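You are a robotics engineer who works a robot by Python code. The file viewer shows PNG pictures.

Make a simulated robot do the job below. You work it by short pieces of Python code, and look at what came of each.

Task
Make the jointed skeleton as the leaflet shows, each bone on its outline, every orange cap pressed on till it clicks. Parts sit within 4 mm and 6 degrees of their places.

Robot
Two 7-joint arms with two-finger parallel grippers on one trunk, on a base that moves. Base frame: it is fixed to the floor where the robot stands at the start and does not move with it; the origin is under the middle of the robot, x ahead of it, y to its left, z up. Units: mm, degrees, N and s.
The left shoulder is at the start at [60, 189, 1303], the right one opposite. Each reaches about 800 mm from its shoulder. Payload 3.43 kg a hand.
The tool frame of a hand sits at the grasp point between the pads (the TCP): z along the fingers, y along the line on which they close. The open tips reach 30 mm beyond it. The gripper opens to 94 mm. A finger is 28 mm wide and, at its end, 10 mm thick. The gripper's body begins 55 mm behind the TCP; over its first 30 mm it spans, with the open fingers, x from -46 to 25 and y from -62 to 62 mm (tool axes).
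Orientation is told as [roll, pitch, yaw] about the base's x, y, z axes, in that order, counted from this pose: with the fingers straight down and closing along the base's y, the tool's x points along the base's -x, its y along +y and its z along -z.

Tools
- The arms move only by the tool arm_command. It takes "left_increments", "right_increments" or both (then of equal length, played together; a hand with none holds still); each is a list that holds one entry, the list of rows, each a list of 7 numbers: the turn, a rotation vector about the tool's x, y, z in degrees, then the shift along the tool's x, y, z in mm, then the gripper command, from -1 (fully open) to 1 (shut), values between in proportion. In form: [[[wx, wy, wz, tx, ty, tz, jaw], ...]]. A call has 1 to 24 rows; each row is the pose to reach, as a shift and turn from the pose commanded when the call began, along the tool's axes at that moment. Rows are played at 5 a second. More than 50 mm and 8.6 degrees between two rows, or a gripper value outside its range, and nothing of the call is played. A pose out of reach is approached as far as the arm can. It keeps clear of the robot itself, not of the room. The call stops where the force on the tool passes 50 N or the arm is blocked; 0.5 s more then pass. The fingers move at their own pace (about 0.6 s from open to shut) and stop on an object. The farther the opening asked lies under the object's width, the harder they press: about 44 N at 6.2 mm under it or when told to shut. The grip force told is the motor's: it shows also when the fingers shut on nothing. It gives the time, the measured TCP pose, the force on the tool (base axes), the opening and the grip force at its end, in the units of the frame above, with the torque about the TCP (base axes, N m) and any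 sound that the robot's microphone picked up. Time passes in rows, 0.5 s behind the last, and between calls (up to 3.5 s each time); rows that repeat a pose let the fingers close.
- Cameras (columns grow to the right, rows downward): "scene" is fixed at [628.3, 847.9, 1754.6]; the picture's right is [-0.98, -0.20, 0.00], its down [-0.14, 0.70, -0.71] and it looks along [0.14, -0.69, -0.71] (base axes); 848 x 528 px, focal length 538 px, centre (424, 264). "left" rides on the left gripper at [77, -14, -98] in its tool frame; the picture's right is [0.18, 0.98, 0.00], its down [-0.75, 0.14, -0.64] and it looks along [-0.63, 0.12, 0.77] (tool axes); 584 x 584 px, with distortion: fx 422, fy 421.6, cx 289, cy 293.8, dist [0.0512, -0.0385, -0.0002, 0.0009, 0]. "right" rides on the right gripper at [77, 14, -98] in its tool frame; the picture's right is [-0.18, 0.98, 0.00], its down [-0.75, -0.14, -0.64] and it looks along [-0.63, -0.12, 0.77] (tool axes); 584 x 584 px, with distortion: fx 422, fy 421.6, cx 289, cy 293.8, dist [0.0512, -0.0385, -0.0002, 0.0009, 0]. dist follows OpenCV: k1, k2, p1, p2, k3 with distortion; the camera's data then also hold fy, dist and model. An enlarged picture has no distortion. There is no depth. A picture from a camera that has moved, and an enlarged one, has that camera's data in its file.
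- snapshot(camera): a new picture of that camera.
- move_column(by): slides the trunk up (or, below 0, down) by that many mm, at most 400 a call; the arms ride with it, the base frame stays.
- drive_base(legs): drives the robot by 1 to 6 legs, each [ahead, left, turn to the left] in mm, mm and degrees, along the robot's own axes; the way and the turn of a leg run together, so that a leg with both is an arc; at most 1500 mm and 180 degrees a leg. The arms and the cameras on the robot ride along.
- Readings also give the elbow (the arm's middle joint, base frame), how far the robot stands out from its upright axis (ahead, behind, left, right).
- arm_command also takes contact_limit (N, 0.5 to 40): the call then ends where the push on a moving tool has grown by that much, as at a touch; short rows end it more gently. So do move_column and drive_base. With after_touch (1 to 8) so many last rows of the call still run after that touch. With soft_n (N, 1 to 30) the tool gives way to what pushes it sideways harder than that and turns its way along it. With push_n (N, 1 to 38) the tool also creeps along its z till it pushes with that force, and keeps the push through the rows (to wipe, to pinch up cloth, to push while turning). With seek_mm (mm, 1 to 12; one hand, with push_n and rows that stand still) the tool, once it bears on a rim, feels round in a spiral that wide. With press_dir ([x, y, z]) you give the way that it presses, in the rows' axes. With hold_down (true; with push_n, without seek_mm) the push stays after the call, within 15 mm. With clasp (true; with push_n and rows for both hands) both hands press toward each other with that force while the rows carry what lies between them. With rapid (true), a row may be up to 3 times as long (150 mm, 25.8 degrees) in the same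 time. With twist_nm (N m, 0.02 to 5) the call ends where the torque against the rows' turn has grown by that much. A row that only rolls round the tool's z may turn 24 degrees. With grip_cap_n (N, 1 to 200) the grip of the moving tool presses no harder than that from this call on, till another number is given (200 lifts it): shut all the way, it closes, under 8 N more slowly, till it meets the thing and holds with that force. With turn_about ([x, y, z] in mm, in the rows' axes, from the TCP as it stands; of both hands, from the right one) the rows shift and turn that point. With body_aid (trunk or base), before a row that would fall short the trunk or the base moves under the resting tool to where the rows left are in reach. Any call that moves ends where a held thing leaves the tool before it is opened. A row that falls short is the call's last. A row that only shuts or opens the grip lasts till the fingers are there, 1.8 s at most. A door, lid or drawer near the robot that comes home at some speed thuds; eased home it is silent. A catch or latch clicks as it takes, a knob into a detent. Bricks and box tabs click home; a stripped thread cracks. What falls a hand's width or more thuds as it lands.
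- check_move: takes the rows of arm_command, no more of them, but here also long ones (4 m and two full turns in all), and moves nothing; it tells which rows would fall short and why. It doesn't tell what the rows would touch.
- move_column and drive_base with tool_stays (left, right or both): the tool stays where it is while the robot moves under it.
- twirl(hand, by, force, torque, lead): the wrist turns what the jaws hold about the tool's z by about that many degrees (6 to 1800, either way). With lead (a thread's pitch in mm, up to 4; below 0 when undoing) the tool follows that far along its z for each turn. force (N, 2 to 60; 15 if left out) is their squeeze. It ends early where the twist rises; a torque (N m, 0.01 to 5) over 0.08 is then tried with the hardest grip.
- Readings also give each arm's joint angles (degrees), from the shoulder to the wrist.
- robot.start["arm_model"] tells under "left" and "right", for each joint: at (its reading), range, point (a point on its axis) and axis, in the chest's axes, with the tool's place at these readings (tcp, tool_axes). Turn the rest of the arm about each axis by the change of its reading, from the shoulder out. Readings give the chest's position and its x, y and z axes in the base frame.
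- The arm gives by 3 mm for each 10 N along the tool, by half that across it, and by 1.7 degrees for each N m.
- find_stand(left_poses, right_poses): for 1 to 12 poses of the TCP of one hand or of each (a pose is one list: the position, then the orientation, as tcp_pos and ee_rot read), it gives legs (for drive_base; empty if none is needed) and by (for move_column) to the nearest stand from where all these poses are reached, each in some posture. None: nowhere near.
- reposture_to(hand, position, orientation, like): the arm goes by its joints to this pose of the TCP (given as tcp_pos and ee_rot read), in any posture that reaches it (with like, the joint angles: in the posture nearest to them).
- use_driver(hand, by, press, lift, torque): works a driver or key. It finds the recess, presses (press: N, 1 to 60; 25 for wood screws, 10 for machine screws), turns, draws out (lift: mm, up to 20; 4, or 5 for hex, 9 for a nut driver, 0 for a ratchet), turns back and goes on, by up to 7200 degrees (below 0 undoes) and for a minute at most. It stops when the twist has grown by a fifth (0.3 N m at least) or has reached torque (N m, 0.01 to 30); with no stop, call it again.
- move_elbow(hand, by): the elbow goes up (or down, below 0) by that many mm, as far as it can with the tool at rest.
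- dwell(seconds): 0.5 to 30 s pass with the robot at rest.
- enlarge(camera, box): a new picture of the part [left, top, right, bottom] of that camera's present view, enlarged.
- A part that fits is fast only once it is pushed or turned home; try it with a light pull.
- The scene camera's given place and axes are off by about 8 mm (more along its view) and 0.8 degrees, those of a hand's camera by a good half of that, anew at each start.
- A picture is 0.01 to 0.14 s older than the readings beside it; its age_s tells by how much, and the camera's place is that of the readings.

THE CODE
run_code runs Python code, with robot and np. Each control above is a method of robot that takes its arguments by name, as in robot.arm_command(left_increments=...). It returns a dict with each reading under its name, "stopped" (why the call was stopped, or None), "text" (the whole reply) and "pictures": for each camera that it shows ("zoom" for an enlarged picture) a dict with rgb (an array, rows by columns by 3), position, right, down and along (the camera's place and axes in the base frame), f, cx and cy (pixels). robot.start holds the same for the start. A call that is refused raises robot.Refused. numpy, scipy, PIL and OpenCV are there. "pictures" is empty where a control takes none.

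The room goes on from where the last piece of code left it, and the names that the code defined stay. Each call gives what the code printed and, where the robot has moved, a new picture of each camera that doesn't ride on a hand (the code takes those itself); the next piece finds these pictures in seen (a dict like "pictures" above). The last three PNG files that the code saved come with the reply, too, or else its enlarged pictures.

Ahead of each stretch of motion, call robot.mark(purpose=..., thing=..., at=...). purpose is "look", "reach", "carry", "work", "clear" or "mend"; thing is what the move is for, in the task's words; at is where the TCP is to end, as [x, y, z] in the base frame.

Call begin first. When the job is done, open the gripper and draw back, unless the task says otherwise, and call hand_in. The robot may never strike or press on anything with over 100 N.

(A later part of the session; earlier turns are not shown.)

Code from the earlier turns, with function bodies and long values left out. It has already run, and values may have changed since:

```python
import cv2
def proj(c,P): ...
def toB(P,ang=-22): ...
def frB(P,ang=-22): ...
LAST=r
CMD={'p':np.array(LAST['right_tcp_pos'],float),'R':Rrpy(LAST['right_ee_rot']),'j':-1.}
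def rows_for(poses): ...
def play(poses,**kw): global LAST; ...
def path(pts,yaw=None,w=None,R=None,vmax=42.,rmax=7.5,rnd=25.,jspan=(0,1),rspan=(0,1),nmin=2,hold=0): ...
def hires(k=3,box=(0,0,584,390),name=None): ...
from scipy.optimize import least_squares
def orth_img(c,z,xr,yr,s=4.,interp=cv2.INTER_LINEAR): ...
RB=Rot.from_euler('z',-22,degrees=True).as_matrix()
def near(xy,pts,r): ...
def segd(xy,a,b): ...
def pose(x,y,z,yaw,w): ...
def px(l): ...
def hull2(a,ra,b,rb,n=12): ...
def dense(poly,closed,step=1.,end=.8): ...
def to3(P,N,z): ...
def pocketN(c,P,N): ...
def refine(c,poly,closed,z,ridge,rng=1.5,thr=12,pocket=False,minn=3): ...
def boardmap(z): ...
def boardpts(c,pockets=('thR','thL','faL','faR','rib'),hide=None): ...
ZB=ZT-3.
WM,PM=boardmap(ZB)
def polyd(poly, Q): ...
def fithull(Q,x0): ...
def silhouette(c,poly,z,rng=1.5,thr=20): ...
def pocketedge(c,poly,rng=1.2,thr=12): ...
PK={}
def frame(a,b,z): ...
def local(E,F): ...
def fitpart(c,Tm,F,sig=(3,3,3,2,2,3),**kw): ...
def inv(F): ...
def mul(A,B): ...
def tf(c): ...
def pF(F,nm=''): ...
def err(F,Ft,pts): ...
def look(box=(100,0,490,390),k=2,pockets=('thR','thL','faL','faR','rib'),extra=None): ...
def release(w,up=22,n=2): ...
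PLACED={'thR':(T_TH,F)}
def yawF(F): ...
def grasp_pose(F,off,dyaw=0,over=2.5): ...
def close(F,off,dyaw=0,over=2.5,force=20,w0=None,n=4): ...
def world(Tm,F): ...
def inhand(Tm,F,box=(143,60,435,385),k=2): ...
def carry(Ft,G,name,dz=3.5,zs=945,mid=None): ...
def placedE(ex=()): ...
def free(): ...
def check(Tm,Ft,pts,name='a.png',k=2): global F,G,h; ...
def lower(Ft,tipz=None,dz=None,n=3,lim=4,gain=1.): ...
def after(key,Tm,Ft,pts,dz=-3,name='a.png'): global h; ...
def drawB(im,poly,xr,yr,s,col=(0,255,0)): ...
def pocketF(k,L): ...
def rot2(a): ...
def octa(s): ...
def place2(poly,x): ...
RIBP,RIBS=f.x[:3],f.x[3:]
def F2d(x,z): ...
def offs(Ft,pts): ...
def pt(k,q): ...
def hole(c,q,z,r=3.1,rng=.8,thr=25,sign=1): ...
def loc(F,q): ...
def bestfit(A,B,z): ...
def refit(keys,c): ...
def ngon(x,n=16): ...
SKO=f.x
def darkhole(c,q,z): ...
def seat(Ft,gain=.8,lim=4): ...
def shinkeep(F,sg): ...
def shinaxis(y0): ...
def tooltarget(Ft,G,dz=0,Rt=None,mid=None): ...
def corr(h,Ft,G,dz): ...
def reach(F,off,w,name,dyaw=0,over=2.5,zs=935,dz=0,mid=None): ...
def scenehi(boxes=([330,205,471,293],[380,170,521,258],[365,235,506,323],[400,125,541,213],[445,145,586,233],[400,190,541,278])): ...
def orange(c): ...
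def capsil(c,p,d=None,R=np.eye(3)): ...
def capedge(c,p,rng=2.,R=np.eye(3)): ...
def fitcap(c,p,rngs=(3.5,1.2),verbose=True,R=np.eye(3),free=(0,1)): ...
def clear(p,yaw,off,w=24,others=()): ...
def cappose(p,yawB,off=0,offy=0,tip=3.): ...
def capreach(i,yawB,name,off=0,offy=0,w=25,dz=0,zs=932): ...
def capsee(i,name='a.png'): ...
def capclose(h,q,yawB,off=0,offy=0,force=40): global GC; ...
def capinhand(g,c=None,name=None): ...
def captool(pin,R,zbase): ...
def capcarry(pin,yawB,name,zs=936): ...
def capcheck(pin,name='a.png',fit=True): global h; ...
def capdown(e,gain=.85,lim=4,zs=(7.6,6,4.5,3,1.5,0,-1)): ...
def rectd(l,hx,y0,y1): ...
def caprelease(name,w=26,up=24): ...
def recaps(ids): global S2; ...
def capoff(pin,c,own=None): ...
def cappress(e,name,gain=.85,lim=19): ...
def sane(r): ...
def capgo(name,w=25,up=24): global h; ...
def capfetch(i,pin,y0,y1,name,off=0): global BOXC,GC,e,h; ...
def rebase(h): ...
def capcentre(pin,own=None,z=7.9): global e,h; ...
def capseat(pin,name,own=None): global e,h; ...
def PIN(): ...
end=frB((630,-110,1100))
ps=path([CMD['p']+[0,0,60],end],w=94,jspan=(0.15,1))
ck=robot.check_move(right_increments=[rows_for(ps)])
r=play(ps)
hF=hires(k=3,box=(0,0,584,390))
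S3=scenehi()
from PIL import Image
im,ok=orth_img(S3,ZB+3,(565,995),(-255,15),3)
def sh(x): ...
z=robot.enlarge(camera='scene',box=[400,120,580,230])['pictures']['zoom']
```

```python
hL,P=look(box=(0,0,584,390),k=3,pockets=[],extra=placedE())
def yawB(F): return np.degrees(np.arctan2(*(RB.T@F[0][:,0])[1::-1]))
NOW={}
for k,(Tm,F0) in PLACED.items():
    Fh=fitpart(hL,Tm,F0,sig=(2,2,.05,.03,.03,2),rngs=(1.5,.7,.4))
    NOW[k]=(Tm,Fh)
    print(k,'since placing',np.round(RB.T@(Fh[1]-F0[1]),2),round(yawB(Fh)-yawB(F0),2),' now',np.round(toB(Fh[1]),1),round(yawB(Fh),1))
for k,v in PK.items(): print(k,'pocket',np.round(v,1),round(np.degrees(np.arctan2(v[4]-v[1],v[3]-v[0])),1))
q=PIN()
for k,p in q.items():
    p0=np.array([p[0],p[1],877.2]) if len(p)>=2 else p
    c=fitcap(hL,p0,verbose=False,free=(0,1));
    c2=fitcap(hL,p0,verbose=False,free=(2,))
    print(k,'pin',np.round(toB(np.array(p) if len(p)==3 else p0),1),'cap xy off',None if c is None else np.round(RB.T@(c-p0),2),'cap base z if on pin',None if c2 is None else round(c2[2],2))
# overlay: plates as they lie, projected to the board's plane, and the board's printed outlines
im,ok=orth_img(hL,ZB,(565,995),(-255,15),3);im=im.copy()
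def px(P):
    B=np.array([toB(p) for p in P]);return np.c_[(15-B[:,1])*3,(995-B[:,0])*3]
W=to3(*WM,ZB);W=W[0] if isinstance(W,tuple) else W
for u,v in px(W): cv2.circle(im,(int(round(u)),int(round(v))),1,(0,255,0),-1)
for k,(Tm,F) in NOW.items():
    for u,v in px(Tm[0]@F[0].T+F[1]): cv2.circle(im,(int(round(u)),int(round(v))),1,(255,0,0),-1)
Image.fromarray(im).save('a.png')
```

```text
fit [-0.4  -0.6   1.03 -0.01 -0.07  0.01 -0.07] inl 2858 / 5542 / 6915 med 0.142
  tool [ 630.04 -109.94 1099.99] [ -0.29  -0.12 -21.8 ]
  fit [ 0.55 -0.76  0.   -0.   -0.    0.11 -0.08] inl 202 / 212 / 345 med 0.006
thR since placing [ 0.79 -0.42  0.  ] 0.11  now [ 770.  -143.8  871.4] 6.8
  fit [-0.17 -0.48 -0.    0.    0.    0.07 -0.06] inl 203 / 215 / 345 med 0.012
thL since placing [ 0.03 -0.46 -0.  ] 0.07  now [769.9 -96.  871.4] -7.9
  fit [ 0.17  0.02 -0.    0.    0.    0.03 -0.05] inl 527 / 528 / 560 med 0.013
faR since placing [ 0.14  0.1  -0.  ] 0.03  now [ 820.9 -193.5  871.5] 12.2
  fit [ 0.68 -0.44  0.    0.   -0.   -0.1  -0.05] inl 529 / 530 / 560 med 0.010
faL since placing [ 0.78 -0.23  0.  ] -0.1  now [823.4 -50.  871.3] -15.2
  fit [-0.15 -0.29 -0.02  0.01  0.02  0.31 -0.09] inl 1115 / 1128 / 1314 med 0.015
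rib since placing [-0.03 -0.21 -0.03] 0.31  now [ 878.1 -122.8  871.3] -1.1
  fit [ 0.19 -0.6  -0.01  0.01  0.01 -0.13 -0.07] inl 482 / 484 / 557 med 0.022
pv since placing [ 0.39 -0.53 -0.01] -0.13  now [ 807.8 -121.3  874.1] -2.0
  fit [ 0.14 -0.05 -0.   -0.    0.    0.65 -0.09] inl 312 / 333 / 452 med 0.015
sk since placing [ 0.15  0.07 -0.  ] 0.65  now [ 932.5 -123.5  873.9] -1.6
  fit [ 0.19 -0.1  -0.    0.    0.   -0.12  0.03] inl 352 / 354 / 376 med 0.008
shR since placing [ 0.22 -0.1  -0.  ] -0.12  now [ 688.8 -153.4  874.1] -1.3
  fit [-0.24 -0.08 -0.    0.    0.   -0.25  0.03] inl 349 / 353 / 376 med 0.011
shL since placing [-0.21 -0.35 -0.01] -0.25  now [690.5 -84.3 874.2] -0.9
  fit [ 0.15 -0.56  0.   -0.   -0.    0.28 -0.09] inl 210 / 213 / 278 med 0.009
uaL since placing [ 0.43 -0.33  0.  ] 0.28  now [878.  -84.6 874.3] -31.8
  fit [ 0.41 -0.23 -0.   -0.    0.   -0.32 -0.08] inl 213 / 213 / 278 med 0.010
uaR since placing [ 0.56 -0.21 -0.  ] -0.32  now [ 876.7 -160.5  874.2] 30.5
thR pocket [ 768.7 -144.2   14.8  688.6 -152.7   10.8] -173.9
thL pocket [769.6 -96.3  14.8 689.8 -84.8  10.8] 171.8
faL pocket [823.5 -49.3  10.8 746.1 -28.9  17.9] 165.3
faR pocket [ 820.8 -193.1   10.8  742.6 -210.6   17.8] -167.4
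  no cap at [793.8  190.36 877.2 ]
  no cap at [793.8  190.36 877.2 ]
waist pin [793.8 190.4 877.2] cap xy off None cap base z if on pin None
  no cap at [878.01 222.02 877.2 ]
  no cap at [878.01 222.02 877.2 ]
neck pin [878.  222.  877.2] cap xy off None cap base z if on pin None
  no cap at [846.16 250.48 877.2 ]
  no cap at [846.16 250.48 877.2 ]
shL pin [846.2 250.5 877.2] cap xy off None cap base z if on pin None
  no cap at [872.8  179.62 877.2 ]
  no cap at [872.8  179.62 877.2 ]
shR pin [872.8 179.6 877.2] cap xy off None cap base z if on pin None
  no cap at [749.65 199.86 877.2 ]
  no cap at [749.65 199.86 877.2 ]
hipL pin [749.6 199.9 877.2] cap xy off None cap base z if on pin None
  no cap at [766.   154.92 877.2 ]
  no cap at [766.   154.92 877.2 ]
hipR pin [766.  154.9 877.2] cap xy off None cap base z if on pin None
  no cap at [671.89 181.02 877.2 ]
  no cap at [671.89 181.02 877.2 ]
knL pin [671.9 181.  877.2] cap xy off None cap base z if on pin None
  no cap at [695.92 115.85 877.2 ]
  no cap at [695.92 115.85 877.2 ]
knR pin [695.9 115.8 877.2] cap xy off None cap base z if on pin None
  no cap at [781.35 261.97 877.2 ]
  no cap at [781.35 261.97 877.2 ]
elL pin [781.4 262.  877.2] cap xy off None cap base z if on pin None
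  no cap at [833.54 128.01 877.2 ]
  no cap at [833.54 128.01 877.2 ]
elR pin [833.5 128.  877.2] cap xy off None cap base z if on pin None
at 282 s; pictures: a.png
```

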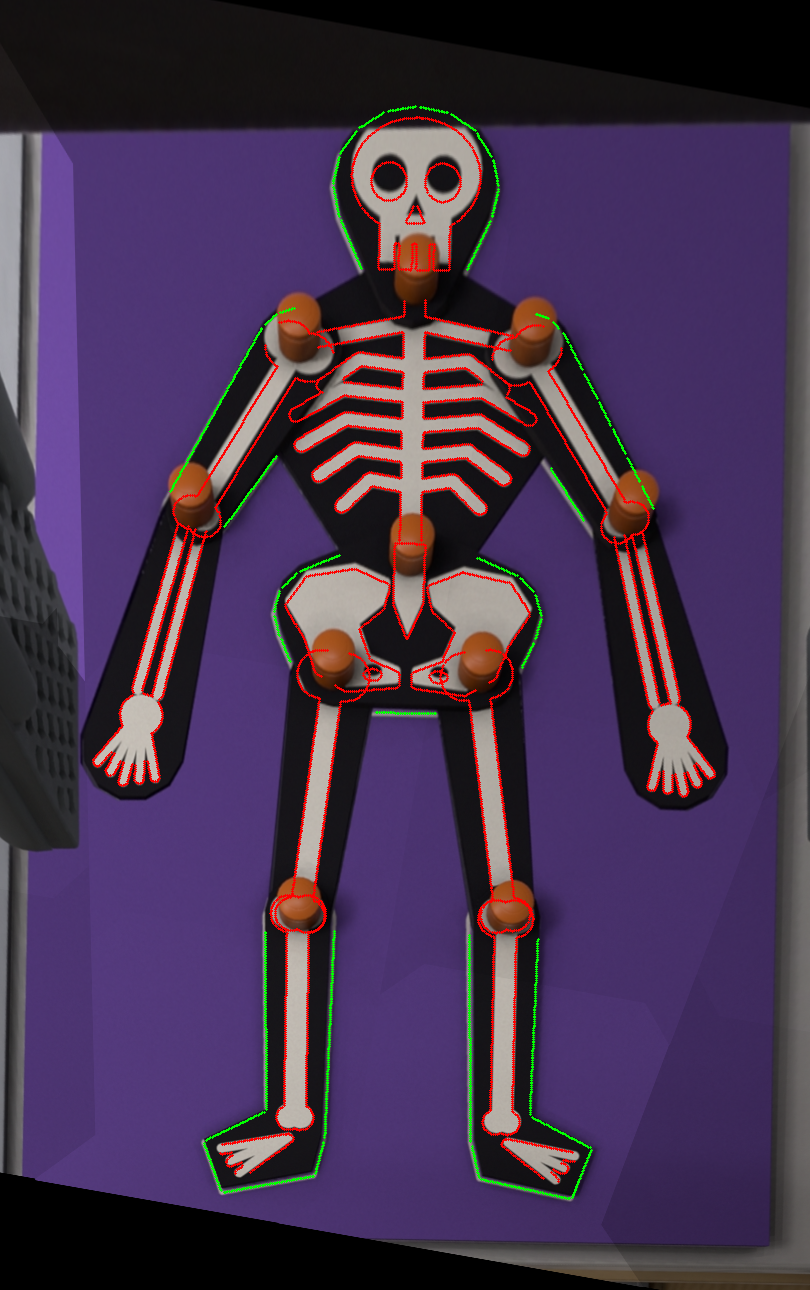

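```python
for k,p in q.items():
    p0=frB((p[0],p[1],877.2))
    def res(x):
        out=[]
        for c,(Q,sc) in zip((hL,S3),EQ): out.append(polyd(capsil(c,x),Q)/sc)
        return np.concatenate(out)
    x=p0.copy()
    for rg in (3.,1.2,1.):
        EQ=[capedge(c,x,rg,np.eye(3)) for c in (hL,S3)]
        s=least_squares(res,x,loss='cauchy',f_scale=.15*rg);x=s.x
    print('%-6s'%k,'off pin',np.round((RB.T@(x-p0))[:2],2),'base z %.2f'%x[2],[len(e[0]) for e in EQ],'med %.2f'%np.median(np.abs(s.fun)))
# rest of the room against the start
a=robot.start['pictures']['scene']['rgb'];b=robot.snapshot(camera='scene')['pictures']['scene']['rgb']
Image.fromarray(np.vstack([a,b])).save('a.png')
```

```text
waist  off pin [-1.12  0.35] base z 876.96 [111, 46] med 0.12
neck   off pin [-0.29  0.12] base z 874.88 [115, 86] med 0.14
shL    off pin [-0.2  -0.12] base z 875.54 [144, 101] med 0.15
shR    off pin [-0.03 -0.23] base z 875.73 [147, 103] med 0.10
hipL   off pin [-0.03 -0.33] base z 874.94 [164, 114] med 0.17
hipR   off pin [ 0.77 -0.81] base z 875.30 [140, 119] med 0.14
knL    off pin [-0.1  -0.98] base z 876.03 [143, 134] med 0.18
knR    off pin [ 0.93 -0.26] base z 875.86 [135, 156] med 0.14
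elL    off pin [0.59 0.06] base z 875.75 [122, 103] med 0.13
elR    off pin [ 0.16 -0.04] base z 875.70 [106, 102] med 0.09
at 282 s; pictures: a.png
```

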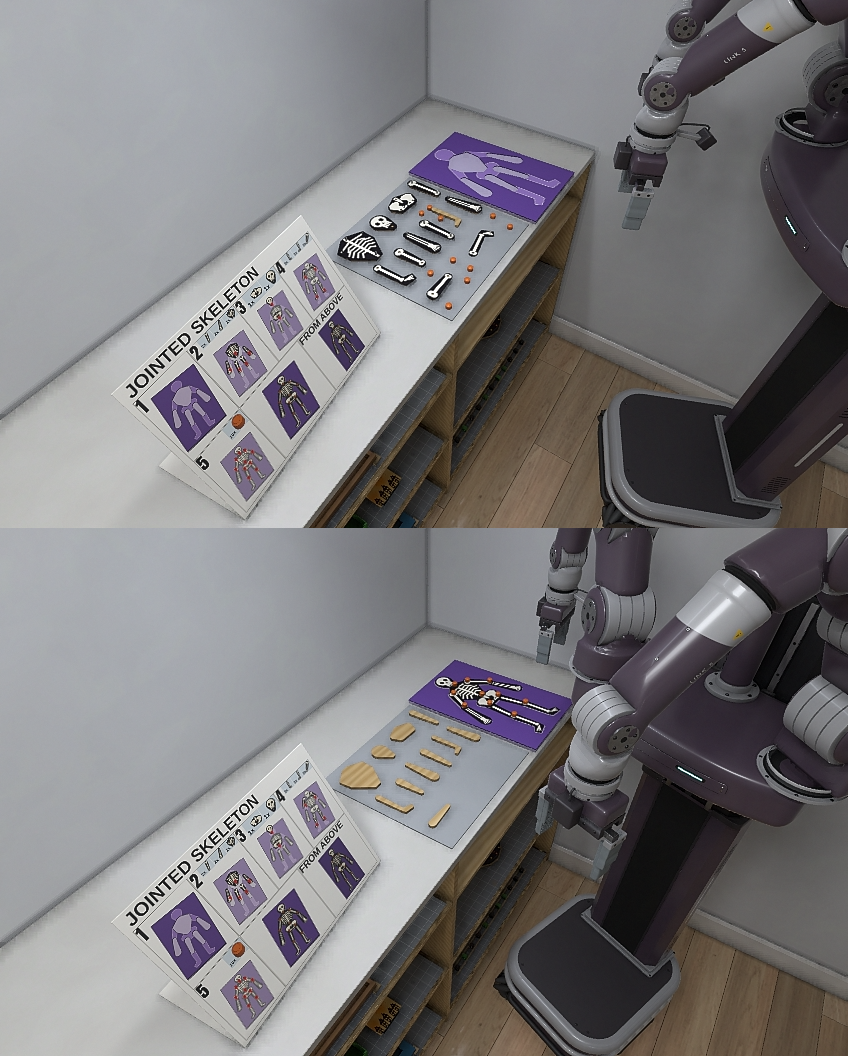

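```python
for k in ('waist','hipL','hipR','shR'):
  p=q[k]
  for z0 in (874.5,875.5,876.5):
    p0=frB((p[0],p[1],z0));x=p0.copy()
    for rg in (2.,1.2,1.):
        EQ=[capedge(c,x,rg,np.eye(3)) for c in (hL,S3)]
        s=least_squares(res,x,loss='cauchy',f_scale=.15*rg);x=s.x
    print('%-6s'%k,z0,'off pin',np.round((RB.T@(x-p0))[:2],2),'base z %.2f'%x[2],[len(e[0]) for e in EQ],'med %.2f'%np.median(np.abs(s.fun)))
tiles=[]
for c in (hL,S3):
    row=[]
    for k in ('waist','hipL','hipR','shR','neck'):
        p=q[k];x=frB((p[0],p[1],875.6));uv=proj(c,np.array([x+[0,0,5]]))[0]
        R_=55 if c is hL else 30
        u0,v0=int(uv[0])-R_,int(uv[1])-R_
        t=cv2.resize(c['rgb'][v0:v0+2*R_,u0:u0+2*R_],(330,330),interpolation=cv2.INTER_CUBIC)
        t=np.clip(t.astype(float)*1.3,0,255).astype(np.uint8)
        sil=np.array(capsil(c,x)).reshape(-1,2);sc=330/(2*R_)
        for u,v in sil[::2]: cv2.circle(t,(int((u-u0+.5)*sc),int((v-v0+.5)*sc)),1,(0,255,0),-1)
        row.append(t)
    tiles.append(np.hstack(row))
Image.fromarray(np.vstack(tiles)).save('a.png')
```

```text
waist  874.5 off pin [0.35 0.22] base z 875.23 [110, 85] med 0.18
waist  875.5 off pin [0.34 0.22] base z 875.24 [111, 85] med 0.19
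waist  876.5 off pin [-0.46  0.28] base z 876.28 [110, 40] med 0.16
hipL   874.5 off pin [-0.04 -0.32] base z 874.95 [164, 114] med 0.18
hipL   875.5 off pin [-0.04 -0.32] base z 874.94 [164, 114] med 0.19
hipL   876.5 off pin [-0.04 -0.32] base z 874.94 [164, 114] med 0.19
hipR   874.5 off pin [ 0.77 -0.81] base z 875.31 [143, 119] med 0.13
hipR   875.5 off pin [ 0.78 -0.81] base z 875.31 [139, 119] med 0.09
hipR   876.5 off pin [ 0.78 -0.81] base z 875.30 [139, 119] med 0.13
shR    874.5 off pin [-0.02 -0.24] base z 875.74 [147, 101] med 0.10
shR    875.5 off pin [-0.04 -0.24] base z 875.75 [147, 104] med 0.09
shR    876.5 off pin [-0.04 -0.23] base z 875.75 [147, 104] med 0.10
at 282 s; pictures: a.png
```

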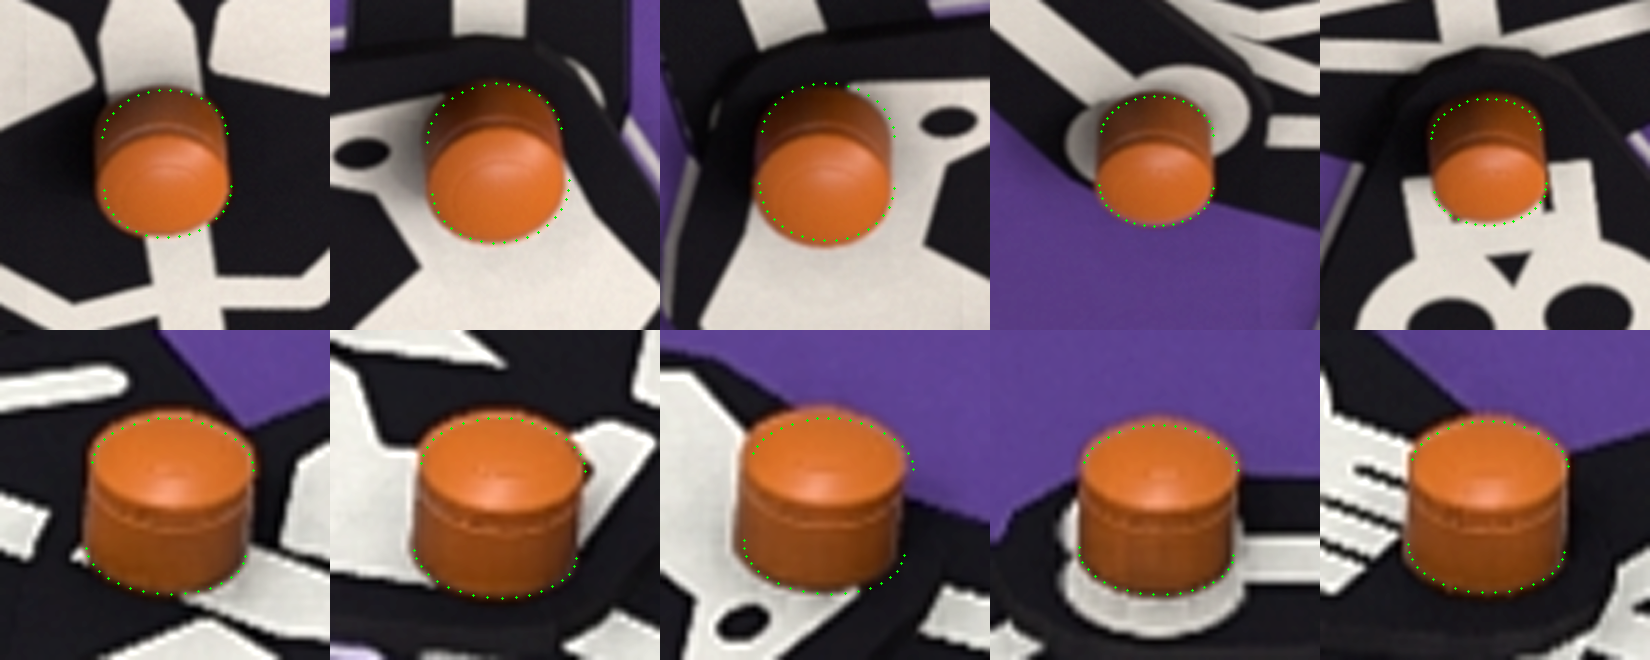

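Request:
hand_in()

```text
Handed in.
```

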